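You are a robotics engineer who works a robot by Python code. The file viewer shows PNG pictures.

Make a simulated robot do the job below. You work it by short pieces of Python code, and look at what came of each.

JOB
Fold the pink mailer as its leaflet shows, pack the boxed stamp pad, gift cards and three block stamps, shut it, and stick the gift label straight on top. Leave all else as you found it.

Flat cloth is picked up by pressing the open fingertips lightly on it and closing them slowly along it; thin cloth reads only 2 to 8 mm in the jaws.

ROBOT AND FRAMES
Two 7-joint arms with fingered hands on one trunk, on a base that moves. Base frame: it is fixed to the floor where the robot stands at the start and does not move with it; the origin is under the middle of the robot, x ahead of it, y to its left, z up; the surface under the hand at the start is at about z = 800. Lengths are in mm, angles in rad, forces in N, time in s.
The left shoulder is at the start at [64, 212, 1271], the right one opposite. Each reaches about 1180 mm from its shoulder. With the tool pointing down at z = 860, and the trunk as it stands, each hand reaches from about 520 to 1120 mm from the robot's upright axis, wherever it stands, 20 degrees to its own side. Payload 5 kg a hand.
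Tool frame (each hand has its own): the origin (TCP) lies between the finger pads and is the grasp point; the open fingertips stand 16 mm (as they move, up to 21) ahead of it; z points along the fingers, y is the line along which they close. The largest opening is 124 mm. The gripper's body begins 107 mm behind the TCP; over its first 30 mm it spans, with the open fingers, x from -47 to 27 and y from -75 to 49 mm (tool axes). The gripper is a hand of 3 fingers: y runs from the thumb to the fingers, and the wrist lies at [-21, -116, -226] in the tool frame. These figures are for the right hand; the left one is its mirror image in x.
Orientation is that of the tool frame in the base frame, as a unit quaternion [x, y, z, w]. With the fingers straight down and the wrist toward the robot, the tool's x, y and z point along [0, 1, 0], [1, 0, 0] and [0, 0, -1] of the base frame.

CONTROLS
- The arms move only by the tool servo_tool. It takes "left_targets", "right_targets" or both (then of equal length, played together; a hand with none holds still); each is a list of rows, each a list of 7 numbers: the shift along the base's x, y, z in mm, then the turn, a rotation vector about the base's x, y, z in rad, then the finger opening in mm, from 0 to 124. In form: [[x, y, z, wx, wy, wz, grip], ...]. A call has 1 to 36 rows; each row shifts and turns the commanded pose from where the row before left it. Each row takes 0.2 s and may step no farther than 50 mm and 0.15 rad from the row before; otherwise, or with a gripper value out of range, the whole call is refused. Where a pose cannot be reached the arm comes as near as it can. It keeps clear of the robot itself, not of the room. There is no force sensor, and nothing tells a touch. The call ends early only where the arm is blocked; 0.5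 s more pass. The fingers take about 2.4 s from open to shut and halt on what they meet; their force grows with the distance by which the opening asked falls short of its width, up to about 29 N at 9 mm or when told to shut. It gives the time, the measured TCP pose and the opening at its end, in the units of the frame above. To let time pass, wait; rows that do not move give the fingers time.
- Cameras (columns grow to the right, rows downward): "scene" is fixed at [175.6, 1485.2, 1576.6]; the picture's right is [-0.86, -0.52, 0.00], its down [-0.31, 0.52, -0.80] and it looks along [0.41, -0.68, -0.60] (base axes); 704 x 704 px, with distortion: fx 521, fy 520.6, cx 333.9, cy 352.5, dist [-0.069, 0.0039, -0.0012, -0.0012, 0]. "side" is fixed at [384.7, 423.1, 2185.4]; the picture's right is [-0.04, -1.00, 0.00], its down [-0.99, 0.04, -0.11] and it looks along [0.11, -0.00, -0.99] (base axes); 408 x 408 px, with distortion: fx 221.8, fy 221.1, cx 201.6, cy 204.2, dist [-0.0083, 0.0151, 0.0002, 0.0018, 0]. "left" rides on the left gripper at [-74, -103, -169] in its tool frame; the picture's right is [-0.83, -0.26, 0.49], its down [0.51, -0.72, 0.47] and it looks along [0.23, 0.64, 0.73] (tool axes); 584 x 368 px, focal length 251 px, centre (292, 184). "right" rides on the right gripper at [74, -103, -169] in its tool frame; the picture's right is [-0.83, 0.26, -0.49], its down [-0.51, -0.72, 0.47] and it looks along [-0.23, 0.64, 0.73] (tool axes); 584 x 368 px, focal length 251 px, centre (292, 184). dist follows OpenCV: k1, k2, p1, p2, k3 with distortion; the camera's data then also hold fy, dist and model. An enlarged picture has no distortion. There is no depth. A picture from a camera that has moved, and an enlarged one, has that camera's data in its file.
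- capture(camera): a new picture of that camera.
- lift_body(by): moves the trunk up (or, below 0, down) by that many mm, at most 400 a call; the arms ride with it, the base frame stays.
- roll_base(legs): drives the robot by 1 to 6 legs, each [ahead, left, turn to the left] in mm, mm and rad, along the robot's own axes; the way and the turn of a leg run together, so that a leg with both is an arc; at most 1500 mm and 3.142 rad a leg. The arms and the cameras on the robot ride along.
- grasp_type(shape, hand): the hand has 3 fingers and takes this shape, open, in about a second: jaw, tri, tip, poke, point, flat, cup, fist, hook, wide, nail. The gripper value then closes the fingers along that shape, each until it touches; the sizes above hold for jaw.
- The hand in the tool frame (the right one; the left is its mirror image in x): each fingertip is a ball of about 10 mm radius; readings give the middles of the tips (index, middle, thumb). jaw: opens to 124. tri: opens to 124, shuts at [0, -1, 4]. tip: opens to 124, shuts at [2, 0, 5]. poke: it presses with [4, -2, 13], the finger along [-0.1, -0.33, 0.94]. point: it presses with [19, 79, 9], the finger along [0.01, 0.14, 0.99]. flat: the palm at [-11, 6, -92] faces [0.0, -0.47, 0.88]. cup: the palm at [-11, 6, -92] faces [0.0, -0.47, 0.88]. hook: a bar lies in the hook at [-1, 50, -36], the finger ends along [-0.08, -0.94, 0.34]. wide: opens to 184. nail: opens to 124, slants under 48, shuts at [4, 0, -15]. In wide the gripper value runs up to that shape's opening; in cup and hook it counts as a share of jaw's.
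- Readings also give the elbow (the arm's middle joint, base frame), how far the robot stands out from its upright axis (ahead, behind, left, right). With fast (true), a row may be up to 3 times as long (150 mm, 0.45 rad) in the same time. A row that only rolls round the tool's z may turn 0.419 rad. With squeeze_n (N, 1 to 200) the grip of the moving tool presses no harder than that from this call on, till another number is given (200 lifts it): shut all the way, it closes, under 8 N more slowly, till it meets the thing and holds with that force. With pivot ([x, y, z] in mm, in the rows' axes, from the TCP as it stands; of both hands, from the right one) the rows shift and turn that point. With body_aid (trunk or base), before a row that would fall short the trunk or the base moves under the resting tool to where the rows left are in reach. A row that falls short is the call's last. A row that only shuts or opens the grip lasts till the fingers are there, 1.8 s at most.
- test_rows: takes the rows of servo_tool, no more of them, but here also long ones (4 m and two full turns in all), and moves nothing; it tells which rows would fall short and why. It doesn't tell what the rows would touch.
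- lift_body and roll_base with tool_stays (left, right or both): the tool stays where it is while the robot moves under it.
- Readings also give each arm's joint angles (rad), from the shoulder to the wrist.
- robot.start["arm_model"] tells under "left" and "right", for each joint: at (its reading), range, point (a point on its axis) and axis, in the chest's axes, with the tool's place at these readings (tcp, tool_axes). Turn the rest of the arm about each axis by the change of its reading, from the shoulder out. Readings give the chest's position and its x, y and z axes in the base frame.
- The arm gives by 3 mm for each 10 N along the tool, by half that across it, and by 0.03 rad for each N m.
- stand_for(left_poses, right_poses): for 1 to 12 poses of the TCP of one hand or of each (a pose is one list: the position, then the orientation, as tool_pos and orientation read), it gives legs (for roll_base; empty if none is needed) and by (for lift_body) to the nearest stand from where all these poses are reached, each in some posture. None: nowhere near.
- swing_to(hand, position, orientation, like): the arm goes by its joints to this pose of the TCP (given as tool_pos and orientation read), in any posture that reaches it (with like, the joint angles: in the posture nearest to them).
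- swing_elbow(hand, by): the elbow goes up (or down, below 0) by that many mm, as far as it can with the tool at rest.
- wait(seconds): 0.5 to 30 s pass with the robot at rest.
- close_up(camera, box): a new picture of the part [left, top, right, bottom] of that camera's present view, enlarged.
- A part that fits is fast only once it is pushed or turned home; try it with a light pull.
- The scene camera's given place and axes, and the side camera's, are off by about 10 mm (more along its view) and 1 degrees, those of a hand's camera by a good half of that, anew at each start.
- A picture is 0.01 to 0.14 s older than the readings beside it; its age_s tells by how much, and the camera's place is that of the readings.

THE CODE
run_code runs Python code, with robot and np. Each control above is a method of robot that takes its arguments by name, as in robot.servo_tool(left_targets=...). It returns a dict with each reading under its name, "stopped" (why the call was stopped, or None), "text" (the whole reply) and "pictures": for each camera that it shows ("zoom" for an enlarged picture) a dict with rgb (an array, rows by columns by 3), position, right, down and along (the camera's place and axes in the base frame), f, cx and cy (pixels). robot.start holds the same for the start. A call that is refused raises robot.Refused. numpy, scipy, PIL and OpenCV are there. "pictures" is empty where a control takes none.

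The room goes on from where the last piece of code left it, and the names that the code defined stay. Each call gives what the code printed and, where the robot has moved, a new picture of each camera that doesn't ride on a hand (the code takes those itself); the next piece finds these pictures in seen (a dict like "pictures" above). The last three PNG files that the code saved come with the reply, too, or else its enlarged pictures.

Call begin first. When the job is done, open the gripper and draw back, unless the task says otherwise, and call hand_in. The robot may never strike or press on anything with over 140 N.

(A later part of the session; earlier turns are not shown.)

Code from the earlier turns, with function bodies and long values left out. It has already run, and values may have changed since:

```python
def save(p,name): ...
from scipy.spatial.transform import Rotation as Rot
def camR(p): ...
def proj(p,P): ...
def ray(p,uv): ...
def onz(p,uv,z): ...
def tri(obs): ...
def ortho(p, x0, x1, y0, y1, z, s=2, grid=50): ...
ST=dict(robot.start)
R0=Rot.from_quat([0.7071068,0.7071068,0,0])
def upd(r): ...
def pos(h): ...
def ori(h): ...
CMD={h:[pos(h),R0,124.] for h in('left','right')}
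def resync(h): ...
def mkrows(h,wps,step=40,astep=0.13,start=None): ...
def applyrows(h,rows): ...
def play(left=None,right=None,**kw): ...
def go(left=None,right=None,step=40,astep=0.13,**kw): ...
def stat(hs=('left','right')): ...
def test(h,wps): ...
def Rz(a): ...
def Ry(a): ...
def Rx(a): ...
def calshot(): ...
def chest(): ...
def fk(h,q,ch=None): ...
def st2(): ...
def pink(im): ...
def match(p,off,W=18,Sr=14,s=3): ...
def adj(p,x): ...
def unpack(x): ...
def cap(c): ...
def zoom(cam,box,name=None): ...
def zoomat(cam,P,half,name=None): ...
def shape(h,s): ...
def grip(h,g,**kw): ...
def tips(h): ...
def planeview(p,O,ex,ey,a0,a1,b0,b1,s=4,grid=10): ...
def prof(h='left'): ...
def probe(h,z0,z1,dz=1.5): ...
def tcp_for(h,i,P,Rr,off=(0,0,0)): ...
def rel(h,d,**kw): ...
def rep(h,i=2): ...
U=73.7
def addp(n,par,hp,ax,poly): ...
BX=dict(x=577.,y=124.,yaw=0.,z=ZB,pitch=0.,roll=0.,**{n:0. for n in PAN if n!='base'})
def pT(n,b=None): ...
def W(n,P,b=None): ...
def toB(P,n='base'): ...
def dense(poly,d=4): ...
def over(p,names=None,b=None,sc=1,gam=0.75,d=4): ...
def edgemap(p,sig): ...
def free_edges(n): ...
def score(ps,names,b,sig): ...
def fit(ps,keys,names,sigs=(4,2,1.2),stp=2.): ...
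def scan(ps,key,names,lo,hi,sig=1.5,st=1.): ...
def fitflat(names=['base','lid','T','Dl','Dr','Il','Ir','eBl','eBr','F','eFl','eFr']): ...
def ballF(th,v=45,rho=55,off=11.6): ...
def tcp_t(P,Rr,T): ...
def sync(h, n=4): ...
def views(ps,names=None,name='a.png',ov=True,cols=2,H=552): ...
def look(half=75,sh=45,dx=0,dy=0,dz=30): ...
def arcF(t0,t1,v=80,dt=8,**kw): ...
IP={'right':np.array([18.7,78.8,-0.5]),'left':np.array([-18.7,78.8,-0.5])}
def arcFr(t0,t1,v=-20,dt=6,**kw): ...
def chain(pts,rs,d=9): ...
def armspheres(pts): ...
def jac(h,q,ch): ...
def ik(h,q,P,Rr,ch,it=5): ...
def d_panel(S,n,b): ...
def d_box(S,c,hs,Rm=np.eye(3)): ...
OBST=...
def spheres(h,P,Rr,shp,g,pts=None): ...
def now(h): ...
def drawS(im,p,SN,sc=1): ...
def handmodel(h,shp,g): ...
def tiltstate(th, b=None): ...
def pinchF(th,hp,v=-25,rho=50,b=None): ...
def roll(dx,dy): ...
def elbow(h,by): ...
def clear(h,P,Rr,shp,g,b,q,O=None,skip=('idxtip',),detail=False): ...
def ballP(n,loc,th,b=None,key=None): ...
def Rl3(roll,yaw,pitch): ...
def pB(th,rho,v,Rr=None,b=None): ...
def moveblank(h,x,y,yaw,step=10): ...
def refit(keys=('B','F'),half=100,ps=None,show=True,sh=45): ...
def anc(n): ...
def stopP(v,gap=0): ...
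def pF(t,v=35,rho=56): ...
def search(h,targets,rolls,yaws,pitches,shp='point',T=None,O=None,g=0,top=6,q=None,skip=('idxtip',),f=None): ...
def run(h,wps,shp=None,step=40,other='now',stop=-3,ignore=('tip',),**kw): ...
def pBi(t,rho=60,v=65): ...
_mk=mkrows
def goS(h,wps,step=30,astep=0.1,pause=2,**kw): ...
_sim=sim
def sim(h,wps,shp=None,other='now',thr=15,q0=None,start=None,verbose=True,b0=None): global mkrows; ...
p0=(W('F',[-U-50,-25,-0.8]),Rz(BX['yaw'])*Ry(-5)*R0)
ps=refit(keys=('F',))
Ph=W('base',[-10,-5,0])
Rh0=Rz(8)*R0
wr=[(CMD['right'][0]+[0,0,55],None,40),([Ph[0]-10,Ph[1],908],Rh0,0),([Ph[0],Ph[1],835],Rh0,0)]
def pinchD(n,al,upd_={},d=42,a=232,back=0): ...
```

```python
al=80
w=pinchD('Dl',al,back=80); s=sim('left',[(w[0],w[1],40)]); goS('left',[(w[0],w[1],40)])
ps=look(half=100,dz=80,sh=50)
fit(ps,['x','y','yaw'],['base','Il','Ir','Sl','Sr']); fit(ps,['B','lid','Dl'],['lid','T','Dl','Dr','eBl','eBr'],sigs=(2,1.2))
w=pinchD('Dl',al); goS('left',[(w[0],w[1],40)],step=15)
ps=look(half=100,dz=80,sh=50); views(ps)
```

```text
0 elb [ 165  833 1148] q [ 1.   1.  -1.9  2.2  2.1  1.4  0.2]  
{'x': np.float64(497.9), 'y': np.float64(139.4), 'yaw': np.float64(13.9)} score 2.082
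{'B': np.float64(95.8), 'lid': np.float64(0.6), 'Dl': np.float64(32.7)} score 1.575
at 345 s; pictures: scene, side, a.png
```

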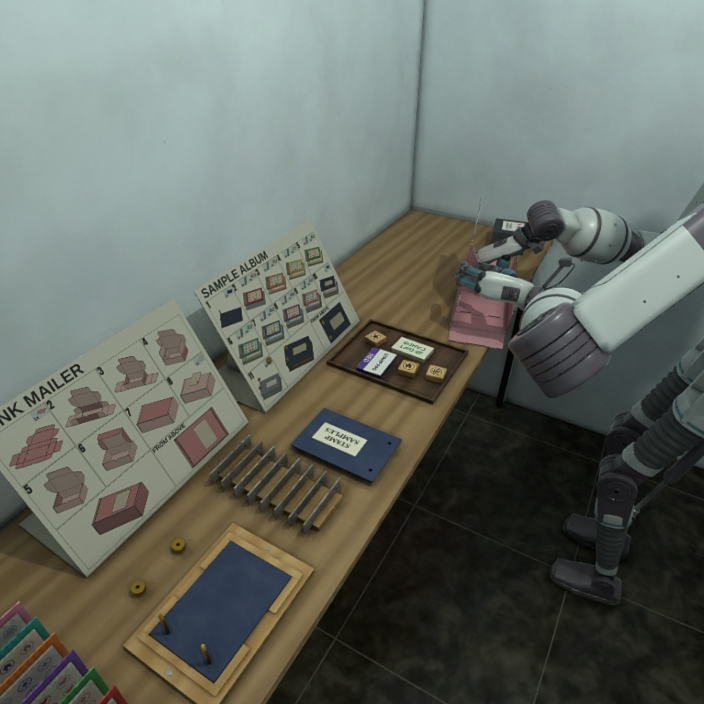

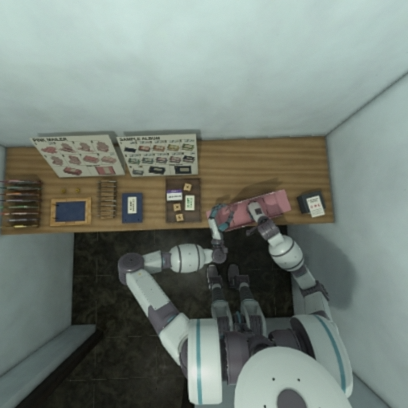

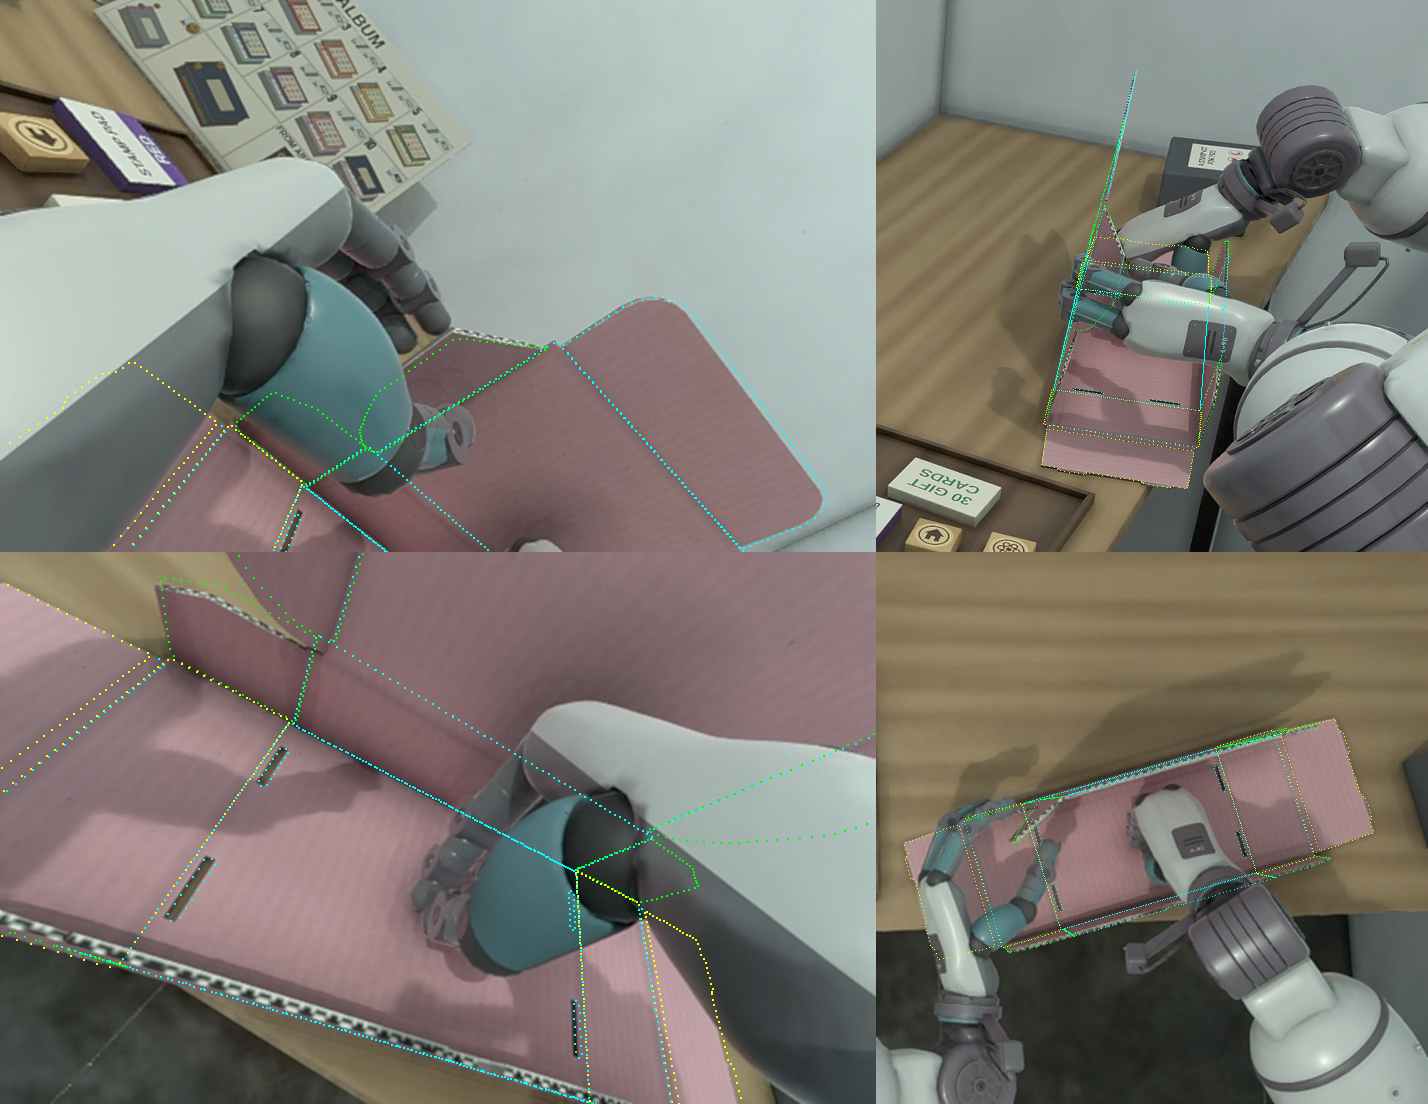

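```python
play(left=[[0]*6+[0]],squeeze_n=20); print(ST['left_finger_gap'])
D0,Bq=BX['Dl'],BX['B']
wl=[pinchD('Dl',al,dict(B=Bq+(85-Bq)*f,Dl=D0+(-18-D0)*f,lid=0)) for f in np.linspace(0,1,13)[1:]]
print(test('left',[w[:2] for w in wl[::3]+wl[-1:]])[:100])
go(left=[w[:2] for w in wl],astep=0.05)
go(left=[pinchD('Dl',al,dict(B=87,Dl=d,lid=0))[:2] for d in (-12,-6,-2)],astep=0.05); grip('left',40)
BX.update(B=87,Dl=0,lid=0)
ps=look(half=100,dz=80,sh=50)
fit(ps,['x','y','yaw'],['base','Il','Ir','Sl','Sr']); scan(ps,'B',['eBl','eBr'],75,105); scan(ps,'lid',['lid','T','Dr'],-20,20); scan(ps,'Dl',['Dl'],-20,30);scan(ps,'F',['F','eFl','eFr'],70,100); views(ps); st2()
```

```text
0.2
every row is in reach
left fingertips at the last pose, as now bent (base frame): [[569.0, 300.0, 96
{'x': np.float64(498.0), 'y': np.float64(143.1), 'yaw': np.float64(14.5)} score 1.907
B 92.0 [(92.0, 1.87), (102.0, 1.34)]
lid -7.0 [(-7.0, 1.94), (6.0, 0.79), (9.0, 0.49)]
Dl -4.0 [(-4.0, 1.68), (-1.0, 1.61), (22.0, 0.87)]
F 82.0 [(82.0, 1.41), (84.0, 1.4), (97.0, 1.31)]
left t 356.5 pos [545.2 305.6 961.8] err [1.1 1.  0.7] aerr [-0.    -0.     0.005] gap 41.1 q [1.147, 0.984, -1.752, 1.951, 1.993, 0.504, 0.618]
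right t 356.5 pos [490.  131.7 818.4] err [ 0.2 -0.3  3.4] aerr [ 0.003 -0.003  0.005] gap 0.1 q [0.253, 0.459, -0.496, 2.063, 0.159, -1.314, 0.508]
elb [198.9, 841.5, 1202.0] [29.6, -157.5, 936.7] [668.0, 260.0, 676.0, 497.0]
at 357 s; pictures: scene, side, a.png
```

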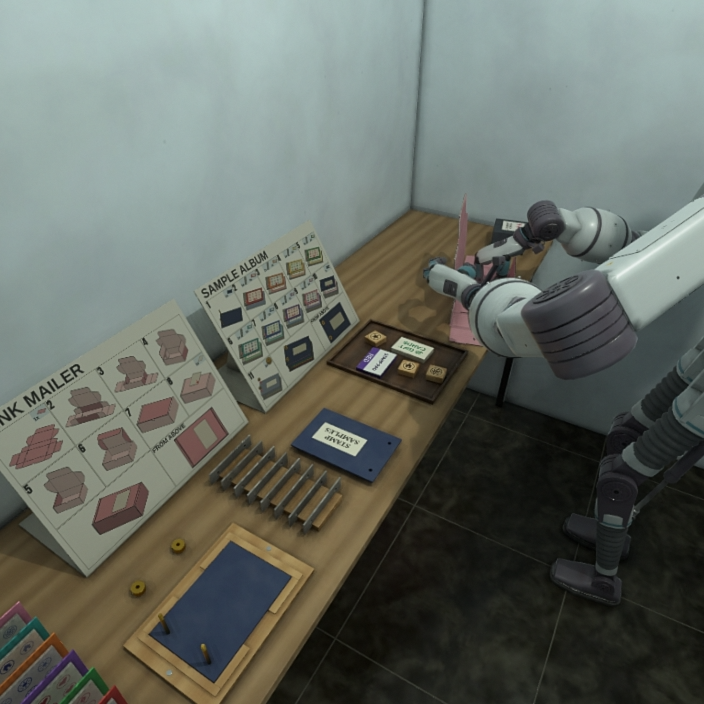

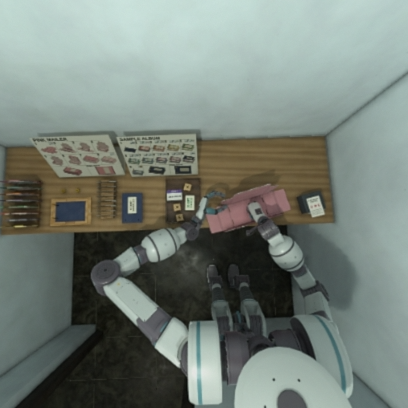

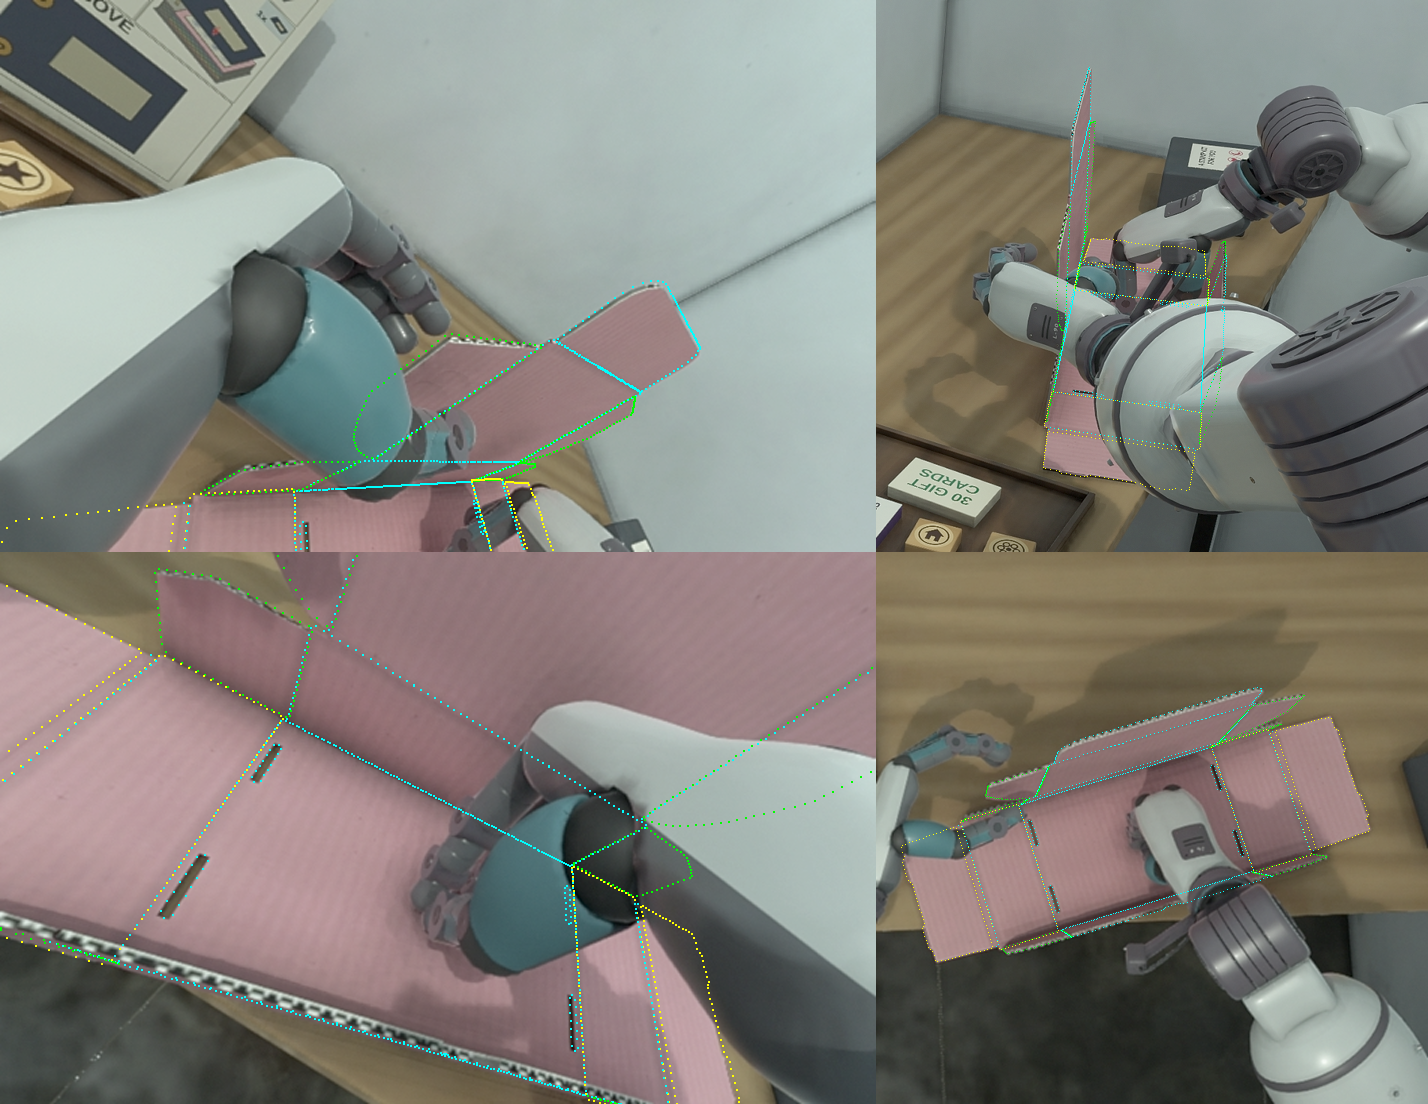

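```python
w=pinchD('Dl',al); go(left=[(w[0],w[1],40)]); play(left=[[0]*6+[0]],squeeze_n=20)
go(left=[pinchD('Dl',al,dict(B=92-17*f,lid=-7-7*f,Dl=-4))[:2] for f in np.linspace(0,1,8)[1:]],astep=0.05)
BX.update(B=76,lid=-14); ps=look(half=100,dz=80,sh=50)
fit(ps,['x','y','yaw'],['base','Il','Ir','Sl','Sr']); scan(ps,'B',['eBl','eBr'],60,105); scan(ps,'lid',['lid','T','Dr'],-30,20)
go(left=[pinchD('Dl',al,dict(B=b,lid=l,Dl=-4))[:2] for b,l in ((80,-12),(85,-10),(88,-8))],astep=0.05); grip('left',50)
w=pinchD('Dl',al,dict(B=88,lid=-8),back=70); goS('left',[(w[0],w[1],50)],step=15)
ps=look(half=100,dz=80,sh=50)
scan(ps,'B',['eBl','eBr'],75,105); scan(ps,'lid',['lid','T','Dr'],-20,20); scan(ps,'Dl',['Dl'],-20,30);views(ps); st2()
```

```text
{'x': np.float64(498.0), 'y': np.float64(142.9), 'yaw': np.float64(14.4)} score 1.971
B 76.0 [(76.0, 2.03), (86.0, 1.43), (98.0, 1.23)]
lid -13.0 [(-13.0, 2.13), (-1.0, 0.5), (15.0, 0.47)]
B 89.0 [(89.0, 1.93), (99.0, 1.55), (76.0, 1.35)]
lid -8.0 [(-8.0, 1.88), (10.0, 0.77), (8.0, 0.7)]
Dl -3.0 [(-3.0, 1.97), (12.0, 1.06), (20.0, 0.88)]
left t 368.2 pos [544.  379.4 970.6] err [ 0.9 -0.3  0.2] aerr [ 0.002 -0.     0.001] gap 50.0 q [1.105, 1.126, -1.653, 1.941, 1.717, 0.311, 1.002]
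right t 368.2 pos [490.2 131.3 818.4] err [ 0.4 -0.7  3.4] aerr [ 0.003 -0.003  0.005] gap 0.1 q [0.253, 0.459, -0.496, 2.063, 0.159, -1.312, 0.508]
elb [148.9, 875.9, 1224.9] [29.6, -157.5, 936.7] [670.0, 260.0, 711.0, 497.0]
at 368 s; pictures: scene, side, a.png
```

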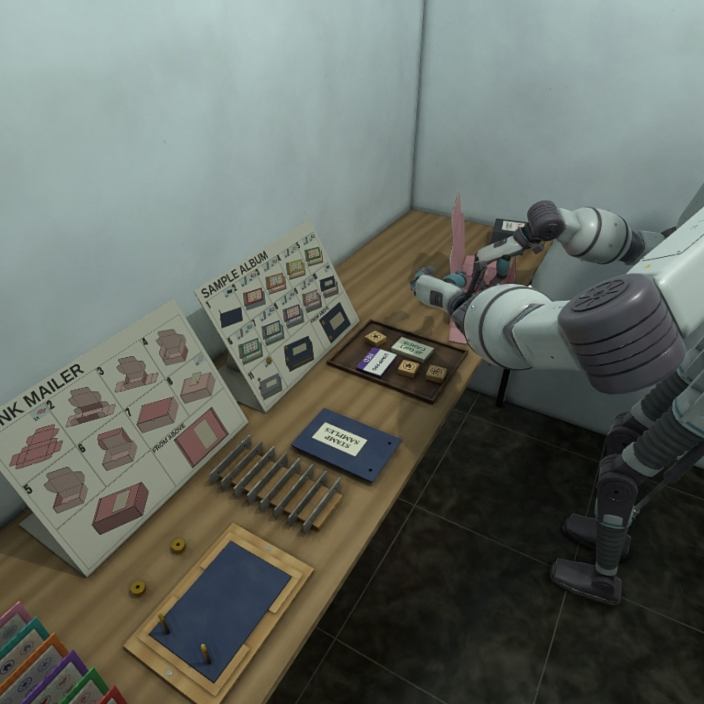

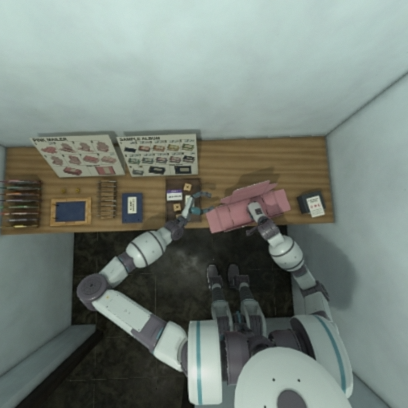

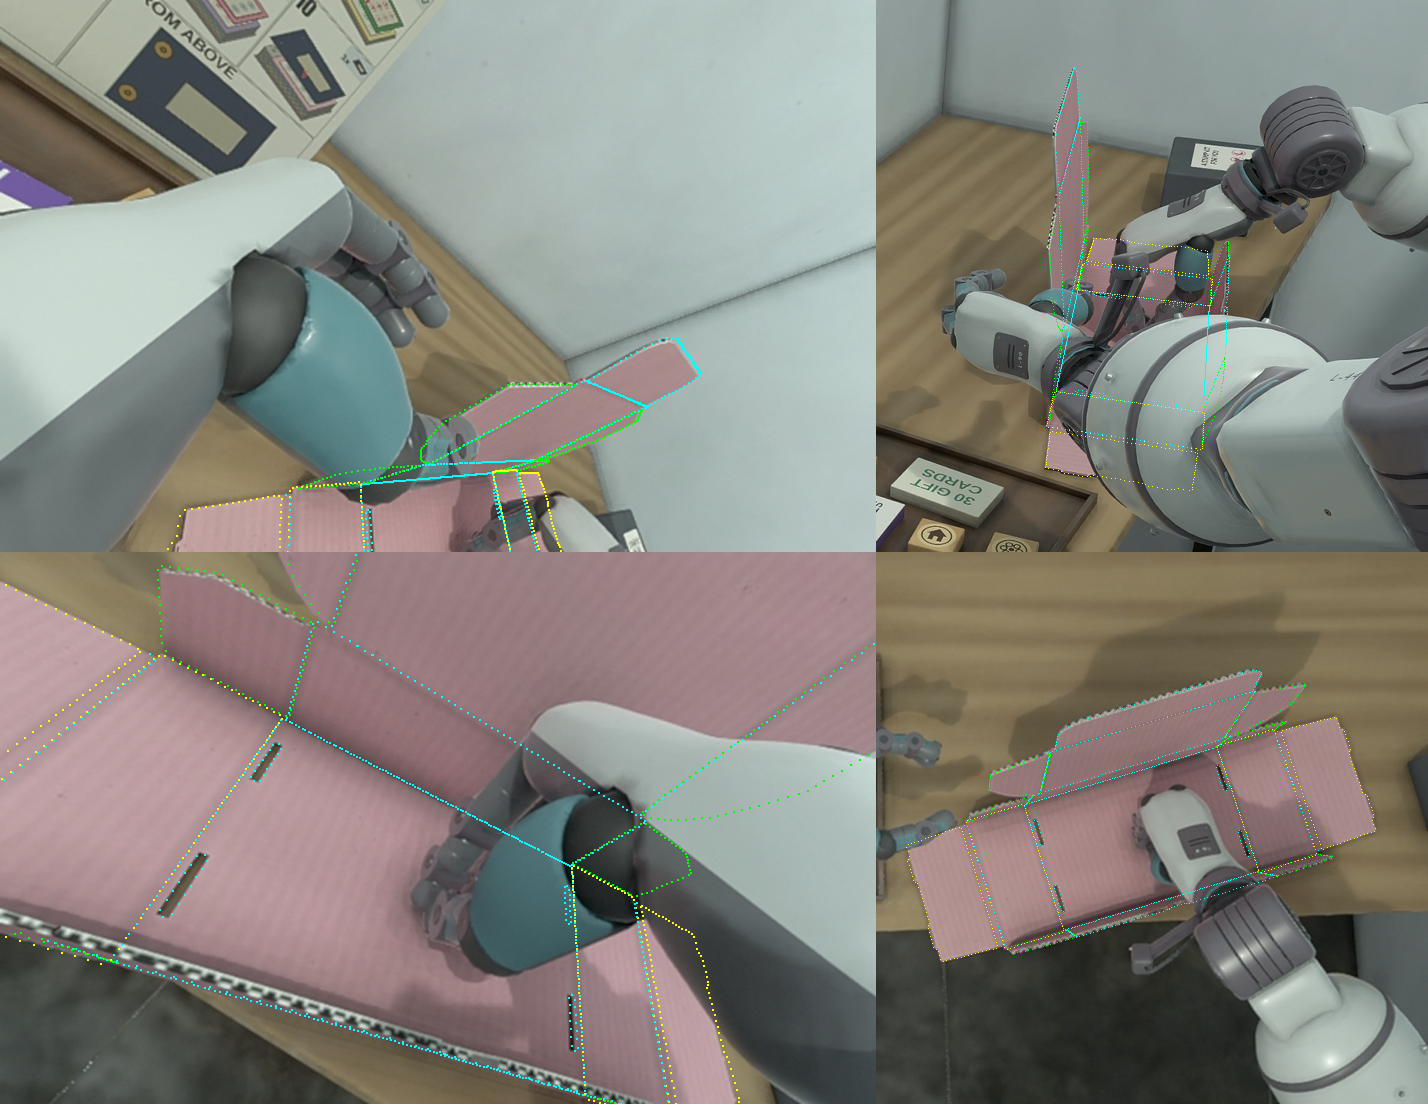

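```python
def pinchW(F,v=-25,rho=46,hp=None,yaw=0):
    hp=(F-90)*0.7-3 if hp is None else hp
    return (W('F',[-U-rho,v,-0.8],{**BX,'F':F})+[0,0,3],Rz(BX['yaw']+yaw)*Ry(hp)*R0)
p0=pinchW(82)
wr=[(CMD['right'][0]+[0,0,85],None,0),(p0[0]+[0,0,55],p0[1],36),(p0[0],p0[1],36)]
s=sim('right',wr); goS('right',wr[:2]); grip('right',36); goS('right',wr[2:],step=20); play(right=[[0]*6+[0]],squeeze_n=200); print(ST['right_finger_gap'])
rel('right',[0,0,-2]); rep('right',0)
dz=np.array([0,0,-2.])
go(right=[(pinchW(f)[0]+dz,pinchW(f)[1]) for f in (86,90,95,100,104,100,95,89)],step=5); BX['F']=89; rep('right',0)
ps=refit()
go(left=[([470,450,930],Rz(-45)*Ry(-15)*R0,40)]); shape('left','point'); st2()
def earB(n,th,r=50,z=46,off=11.3,b=None):
    s=1 if n[-1]=='l' else -1; u=(U+z)*(1 if n[1]=='B' else -1)
    return W(n,[u,s*(111.5+r),-off],{**(b or BX),n:th})
O=now('right')
search('left',[(earB('eFl',t),{**BX,'eFl':t}) for t in (0,45,90,130)],(-15,0,15),(-90,-70,-50,-30),(-30,-15,0,15),O=O)
print()
search('left',[(earB('eBl',t),{**BX,'eBl':t,'eFl':85}) for t in (0,45,90,130)],(-15,0,15),(-105,-90,-75,-60),(-45,-30,-15,0),O=O)
```

```text
0 elb [  62 -159  945] q [ 0.3  0.5 -0.5  2.2  0.2 -1.5  0.5]  idxtip/base:8 midtip/base:8 idxtip/table:10 midtip/table:10 thtip/base:10 thtip/table:12
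1 elb [ -35 -229  972] q [ 0.1  0.6 -0.4  2.4  0.2 -1.2  0.5]  
2 elb [ -58 -222  968] q [ 0.   0.6 -0.4  2.3  0.2 -1.1  0.5]  thtip/F:13
0.2
[425.9  98.6 848.8] err [1.2 1.6 2. ] tip [432.1 114.9 846.1] [13.0, 7.7, 5.9]
[431.3 100.  849.4] err [-0.6  1.2  1.7] tip [434.4 116.1 847.7] [13.5, 7.1, 3.9]
{'x': np.float64(496.7), 'y': np.float64(146.4), 'yaw': np.float64(15.2)} score 2.226
B 90.0 [(90.0, 1.91), (101.0, 1.12), (74.0, 0.84)]
F 86.0 [(86.0, 1.79), (97.0, 1.26), (104.0, 1.08)]
left t 381.1 pos [470.  450.6 931.9] err [-0.   0.6  1.9] aerr [-0.002 -0.003  0.002] gap 0.0 q [0.967, 1.265, -1.328, 2.169, 0.78, -0.412, 0.394]
right t 381.1 pos [431.1 100.9 851.1] err [-0.2  0.9  1.7] aerr [ 0.003 -0.001  0.004] gap 0.2 q [0.117, 0.606, -0.433, 2.248, 0.237, -1.229, 0.466]
elb [92.7, 909.5, 1251.7] [-29.8, -219.1, 964.4] [582.0, 260.0, 742.0, 562.0]
(4.8, -15, -70, -30, 'eFl', 'idx')
(2.8, -15, -70, -15, 'eFl', 'idx')
(2.1, 15, -50, -30, 'eFl', 'idx')
(2.1, 0, -50, -15, 'eFl', 'thtip')
(1.8, 0, -50, -30, 'eFl', 'thtip')
(1.8, 0, -70, -30, 'eFl', 'idx')

(4.2, 15, -90, -30, 'tray', 'midtip')
(2.4, 15, -75, -15, 'Dl', 'palm')
(1.9, 15, -75, -30, 'eBl', 'idx')
(1.8, 0, -90, -15, 'eBl', 'idx')
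(1.7, 15, -60, -15, 'eBl', 'idx')
(1.6, 0, -90, -30, 'eBl', 'idx')
at 381 s; pictures: scene, side, a.png
```

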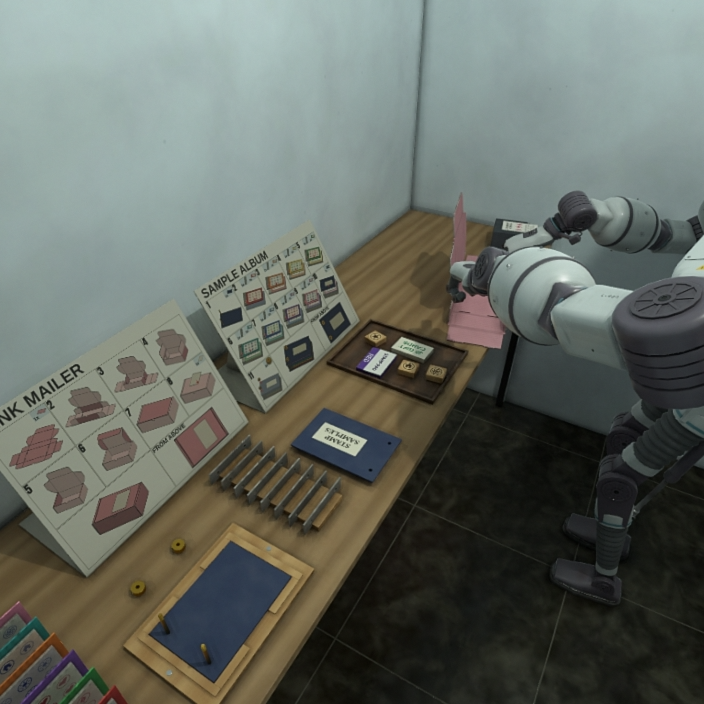

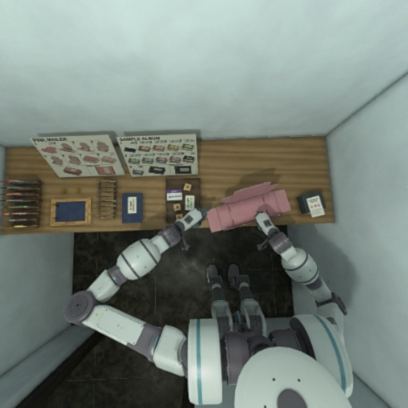

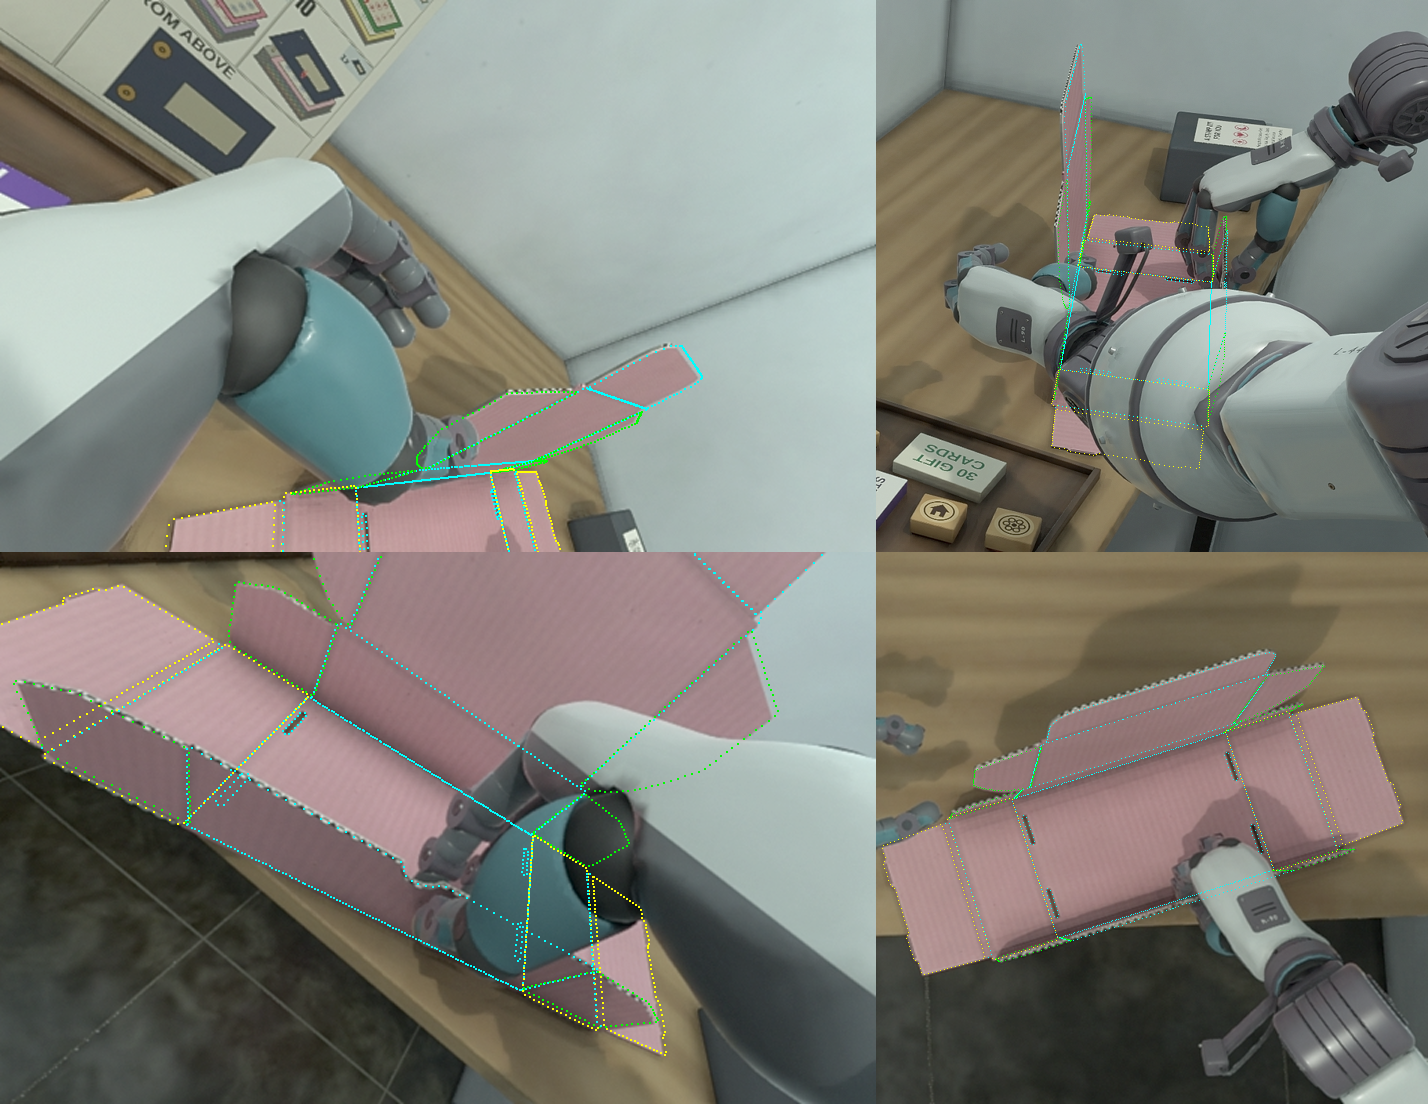

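```python
def eF(t,**kw):
    Rr=Rl3(-5,-52-np.clip(t,0,130)*0.25,-24); return (tcp_t(earB('eFl',t,**kw),Rr,IP['left']),Rr,0,{'eFl':max(t,0)})
a0=eF(0,off=32)
wl=[(a0[0]+[-20,40,70],a0[1],0),a0]+[eF(t) for t in (0,30,60,90,125)]
s=sim('left',wl); print(test('left',[w[:3] for w in wl])[:100])
goS('left',wl[:2]); 
go(left=[eF(t)[:3] for t in np.arange(0,124,6)],step=10); BX['eFl']=115
ps=refit(keys=('eFl','F')); st2()
```

```text
0 elb [ -41  894 1159] q [ 0.1  1.2 -0.9  2.4 -0.6 -0.6  1.2]  
1 elb [ -38  847 1084] q [ 0.1  1.  -1.   2.3 -0.6 -0.6  1.2]  
2 elb [ -25  849 1086] q [ 0.1  1.  -1.   2.3 -0.6 -0.6  1.1]  idxtip/eFl:-0 idx/eFl:5
3 elb [  17  864 1114] q [ 0.3  1.1 -1.1  2.2 -0.4 -0.4  1.1]  idxtip/eFl:-1 idx/eFl:6
4 elb [  70  867 1137] q [ 0.6  1.1 -1.2  2.1 -0.2 -0.3  0.9]  idxtip/eFl:-1 idx/eFl:8
5 elb [ 131  859 1162] q [ 0.8  1.  -1.5  2.  -0.1 -0.2  0.8]  idxtip/eFl:-1 idx/eFl:9
6 elb [ 200  838 1193] q [ 1.1  1.  -1.8  2.   0.  -0.1  0.8]  idxtip/eFl:-1 idx/eFl:8
every row is in reach
left fingertips at the last pose, as now bent (base frame): [[445.0, 228.0, 85
{'x': np.float64(494.6), 'y': np.float64(146.2), 'yaw': np.float64(20.9)} score 2.445
eFl 115.0 [(115.0, 1.9), (110.0, 1.75), (121.0, 1.72)]
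F 87.0 [(87.0, 2.43), (90.0, 2.21), (97.0, 1.79)]
left t 389.2 pos [437.8 306.8 819.7] err [ 1.7  0.7 -0.4] aerr [ 0.002 -0.     0.004] gap 0.0 q [1.091, 0.983, -1.724, 1.979, 0.028, -0.075, 0.817]
right t 389.2 pos [431.  101.1 851. ] err [-0.3  1.1  1.6] aerr [ 0.003 -0.001  0.004] gap 0.2 q [0.117, 0.606, -0.435, 2.246, 0.236, -1.229, 0.468]
elb [192.1, 842.2, 1191.0] [-29.8, -219.1, 964.4] [549.0, 260.0, 674.0, 562.0]
at 389 s; pictures: scene, side, a.png
```

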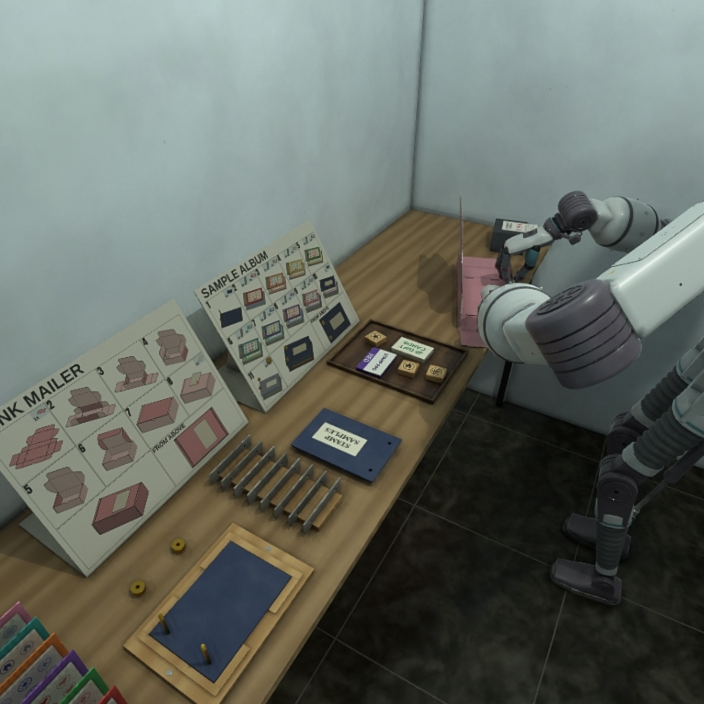

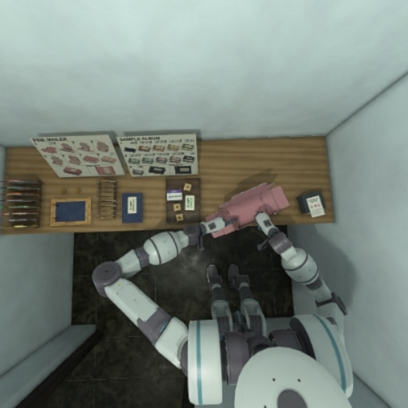

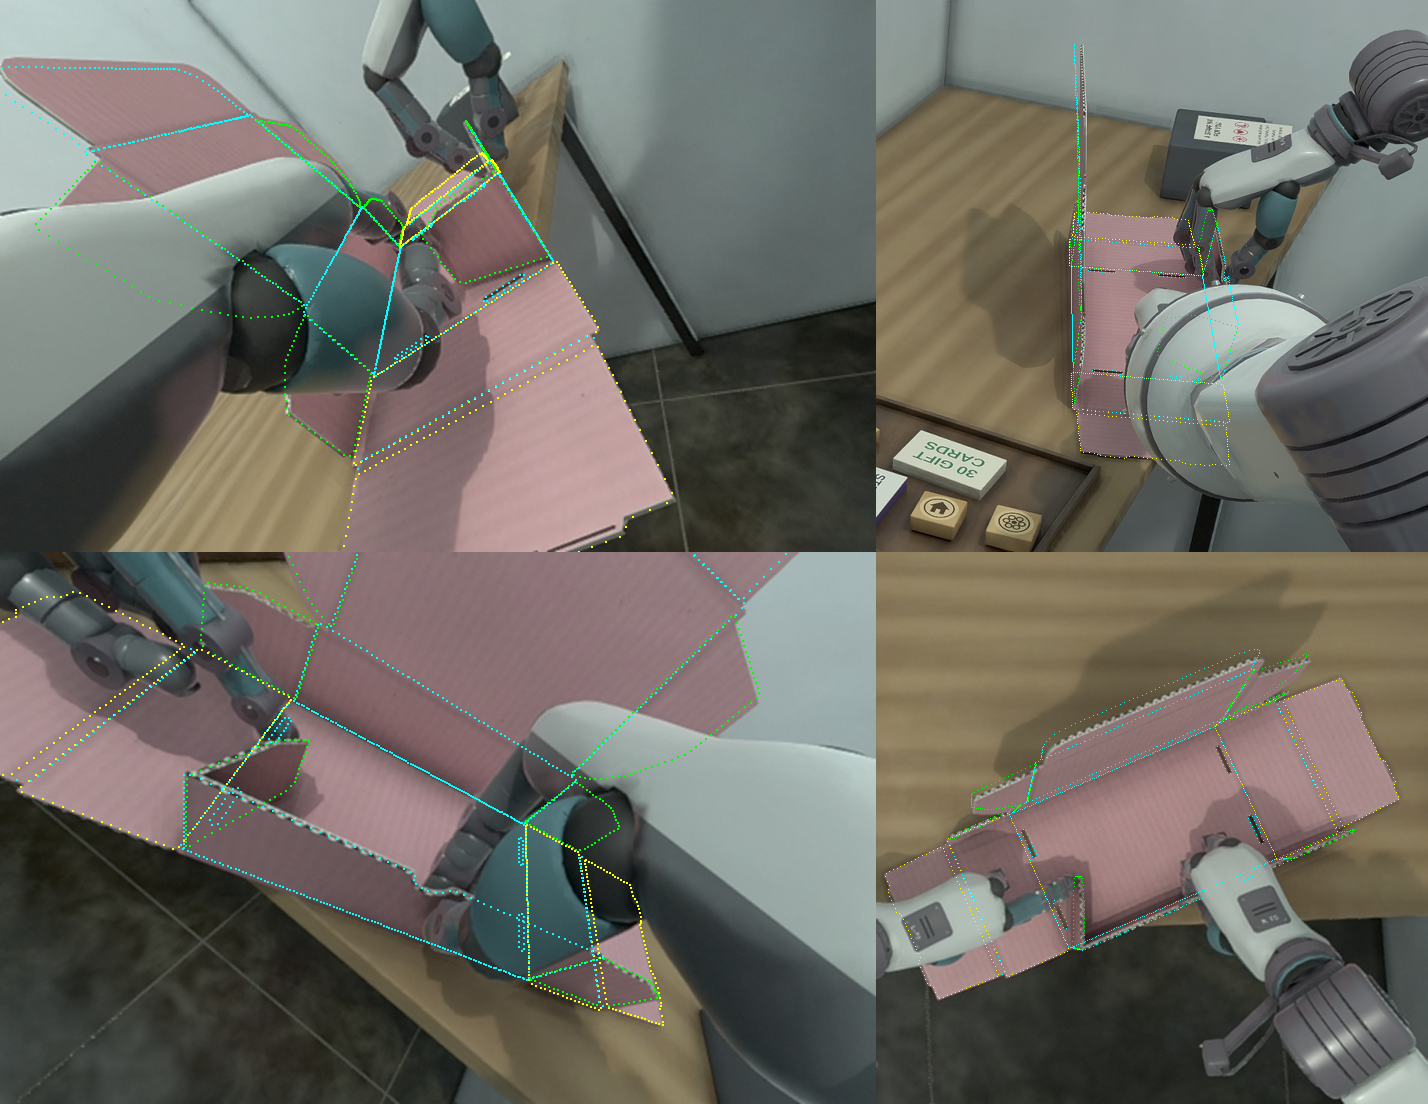

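```python
print(np.round(toB(tips('left')[0],'eFl'),1))
go(left=[eF(t,r=54)[:3] for t in (120,127)],step=5); BX['eFl']=124
ps=refit(keys=('eFl',),show=False)
go(left=[eF(t,r=54)[:3] for t in (115,100,85,70,55)],step=10); BX['eFl']=85
ps=refit(keys=('eFl','F')); st2()
```

```text
[-118.4  173.6  -14.5]
{'x': np.float64(494.6), 'y': np.float64(145.2), 'yaw': np.float64(20.8)} score 2.329
eFl 121.0 [(121.0, 1.82), (127.0, 1.77), (107.0, 1.74)]
{'x': np.float64(495.9), 'y': np.float64(144.0), 'yaw': np.float64(19.2)} score 2.523
eFl 88.0 [(88.0, 2.24), (101.0, 1.49), (74.0, 1.47)]
F 87.0 [(87.0, 2.46), (90.0, 2.29), (97.0, 1.81)]
left t 393.7 pos [370.7 336.4 817.2] err [ 0.9 -1.9  0.4] aerr [ 0.001 -0.001  0.001] gap 119.0 q [0.433, 1.047, -1.178, 2.196, -0.393, -0.431, 1.075]
right t 393.7 pos [430.9 100.9 851. ] err [-0.4  0.9  1.6] aerr [ 0.005 -0.002  0.004] gap 0.2 q [0.119, 0.606, -0.431, 2.248, 0.239, -1.229, 0.468]
elb [41.8, 859.3, 1115.5] [-26.5, -222.6, 966.0] [549.0, 260.0, 695.0, 562.0]
at 394 s; pictures: scene, side, a.png
```

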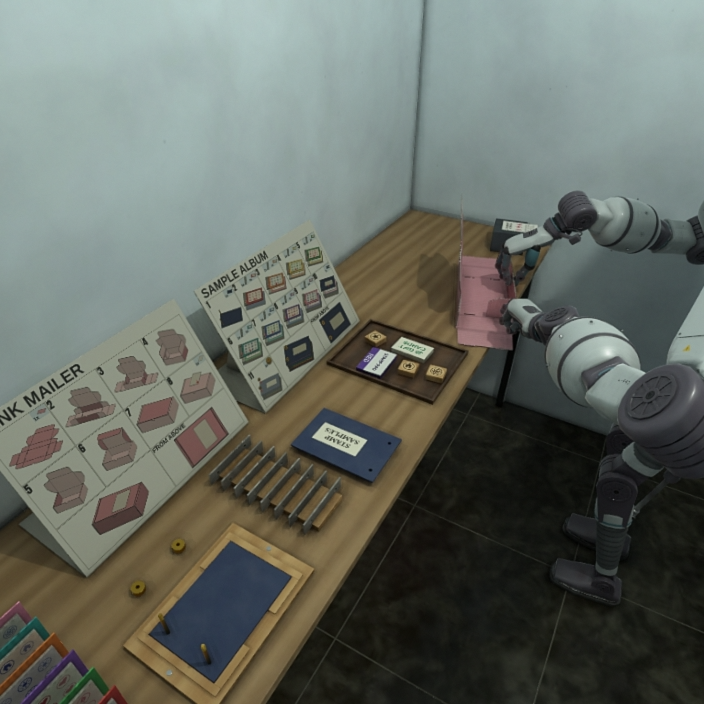

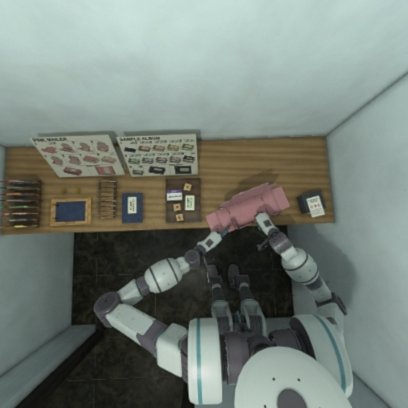

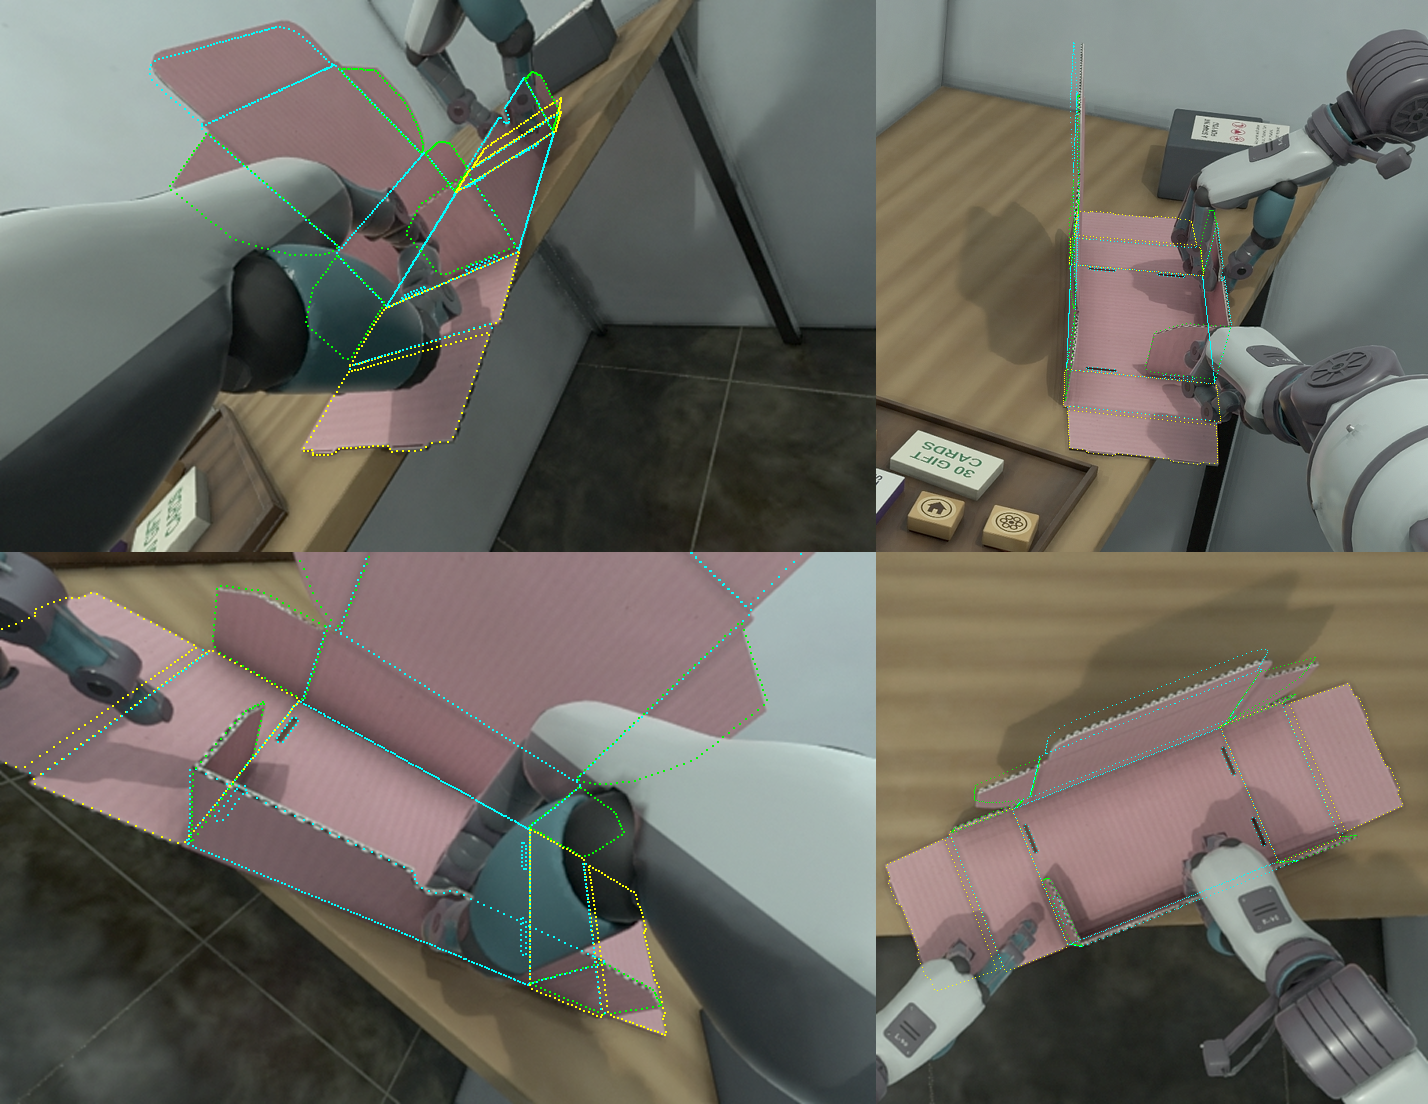

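```python
BX['lid']=-6
def eB(t,off=11.3,r0=42):
    tt=np.clip(t,0,130); Rr=Rl3(12,-92+tt*0.17,-22); return (tcp_t(earB('eBl',t,r=r0+tt*0.135,z=44,off=off),Rr,IP['left']),Rr,0,{'eBl':max(t,0)})
a0=eB(0,off=34); ey=Rz(BX['yaw']).apply([0,1,0]); ex=Rz(BX['yaw']).apply([1,0,0])
wl=[(CMD['left'][0]+ey*70+[0,0,40],None,0),(a0[0]+ey*95+[0,0,45],a0[1],0),(a0[0]+ey*50+[0,0,10],a0[1],0),a0]+[eB(t) for t in (0,30,60,90,122)]
s=sim('left',wl); print(test('left',[w[:3] for w in wl])[:100])
```

```text
0 elb [   5  904 1188] q [ 0.3  1.2 -1.1  2.3 -0.5 -0.3  1.2]  
1 elb [ 216  863 1305] q [ 1.6  1.1 -2.1  1.6 -0.1  0.6  1.3]  
2 elb [ 248  835 1276] q [ 1.5  1.  -2.1  1.6 -0.1  0.6  1.3]  
3 elb [ 275  808 1262] q [ 1.5  0.9 -2.1  1.5 -0.   0.5  1.3]  mid/tray:15
4 elb [ 267  815 1262] q [ 1.5  0.9 -2.1  1.6 -0.   0.5  1.3]  idxtip/eBl:-0 idx/eBl:4 thtip/eBl:14
5 elb [ 243  835 1262] q [ 1.4  1.  -2.1  1.7 -0.   0.3  1.3]  idxtip/eBl:-1 idx/eBl:5
6 elb [ 226  844 1254] q [ 1.4  1.  -2.   1.8  0.   0.2  1.2]  idxtip/eBl:-1 idx/eBl:8
7 elb [ 220  843 1235] q [ 1.3  1.  -1.9  1.9  0.  -0.   1.2]  idxtip/eBl:-1 idx/eBl:9
8 elb [ 226  829 1212] q [ 1.2  0.9 -1.9  2.   0.  -0.2  1.3]  idxtip/eBl:-2 idx/eBl:7 thtip/eFl:12 idxtip/eFl:14
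every row is in reach
left fingertips at the last pose, as now bent (base frame): [[483.0, 235.0, 84
at 394 s; pictures: scene, side
```

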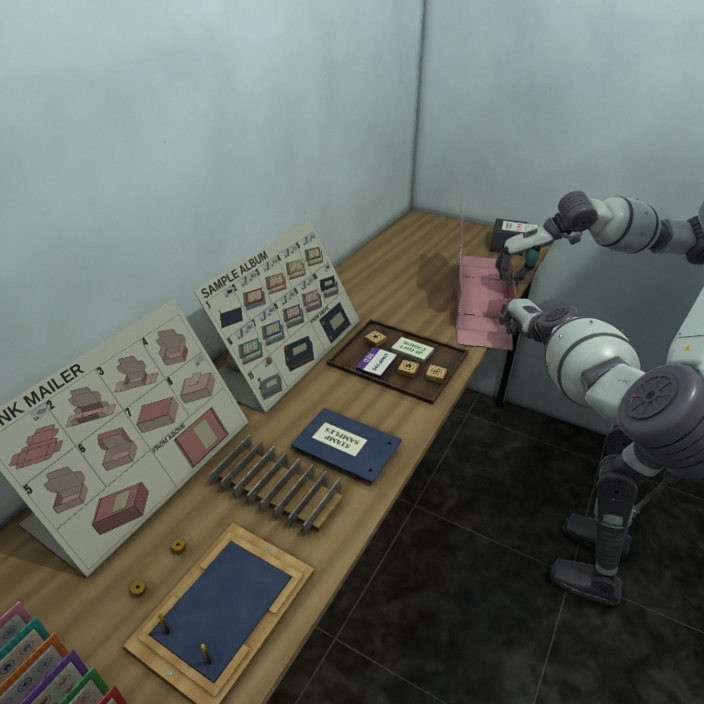

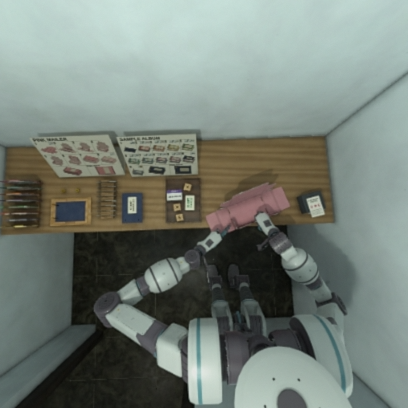

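```python
goS('left',wl[:4]); 
go(left=[eB(t)[:3] for t in np.arange(0,61,6)],step=10); BX['eBl']=55
ps=refit(keys=('eBl',)); print(np.round(toB(tips('left')[0],'eBl'),1)); st2()
```

```text
{'x': np.float64(492.3), 'y': np.float64(142.5), 'yaw': np.float64(19.1)} score 1.86
eBl 36.0 [(36.0, 1.64), (47.0, 1.36), (60.0, 0.99)]
[118.9 160.6   1.6]
left t 401.9 pos [459.5 367.6 816.1] err [0.7 2.4 0.7] aerr [-0.008 -0.002  0.022] gap 119.0 q [1.311, 1.004, -1.937, 1.841, -0.159, 0.15, 1.401]
right t 401.9 pos [429.9  99.6 852.5] err [-1.4 -0.4  3.1] aerr [ 0.003 -0.001  0.004] gap 0.2 q [0.119, 0.609, -0.431, 2.25, 0.244, -1.232, 0.464]
elb [210.1, 846.3, 1242.5] [-27.0, -222.5, 968.9] [569.0, 260.0, 688.0, 564.0]
at 402 s; pictures: scene, side, a.png
```

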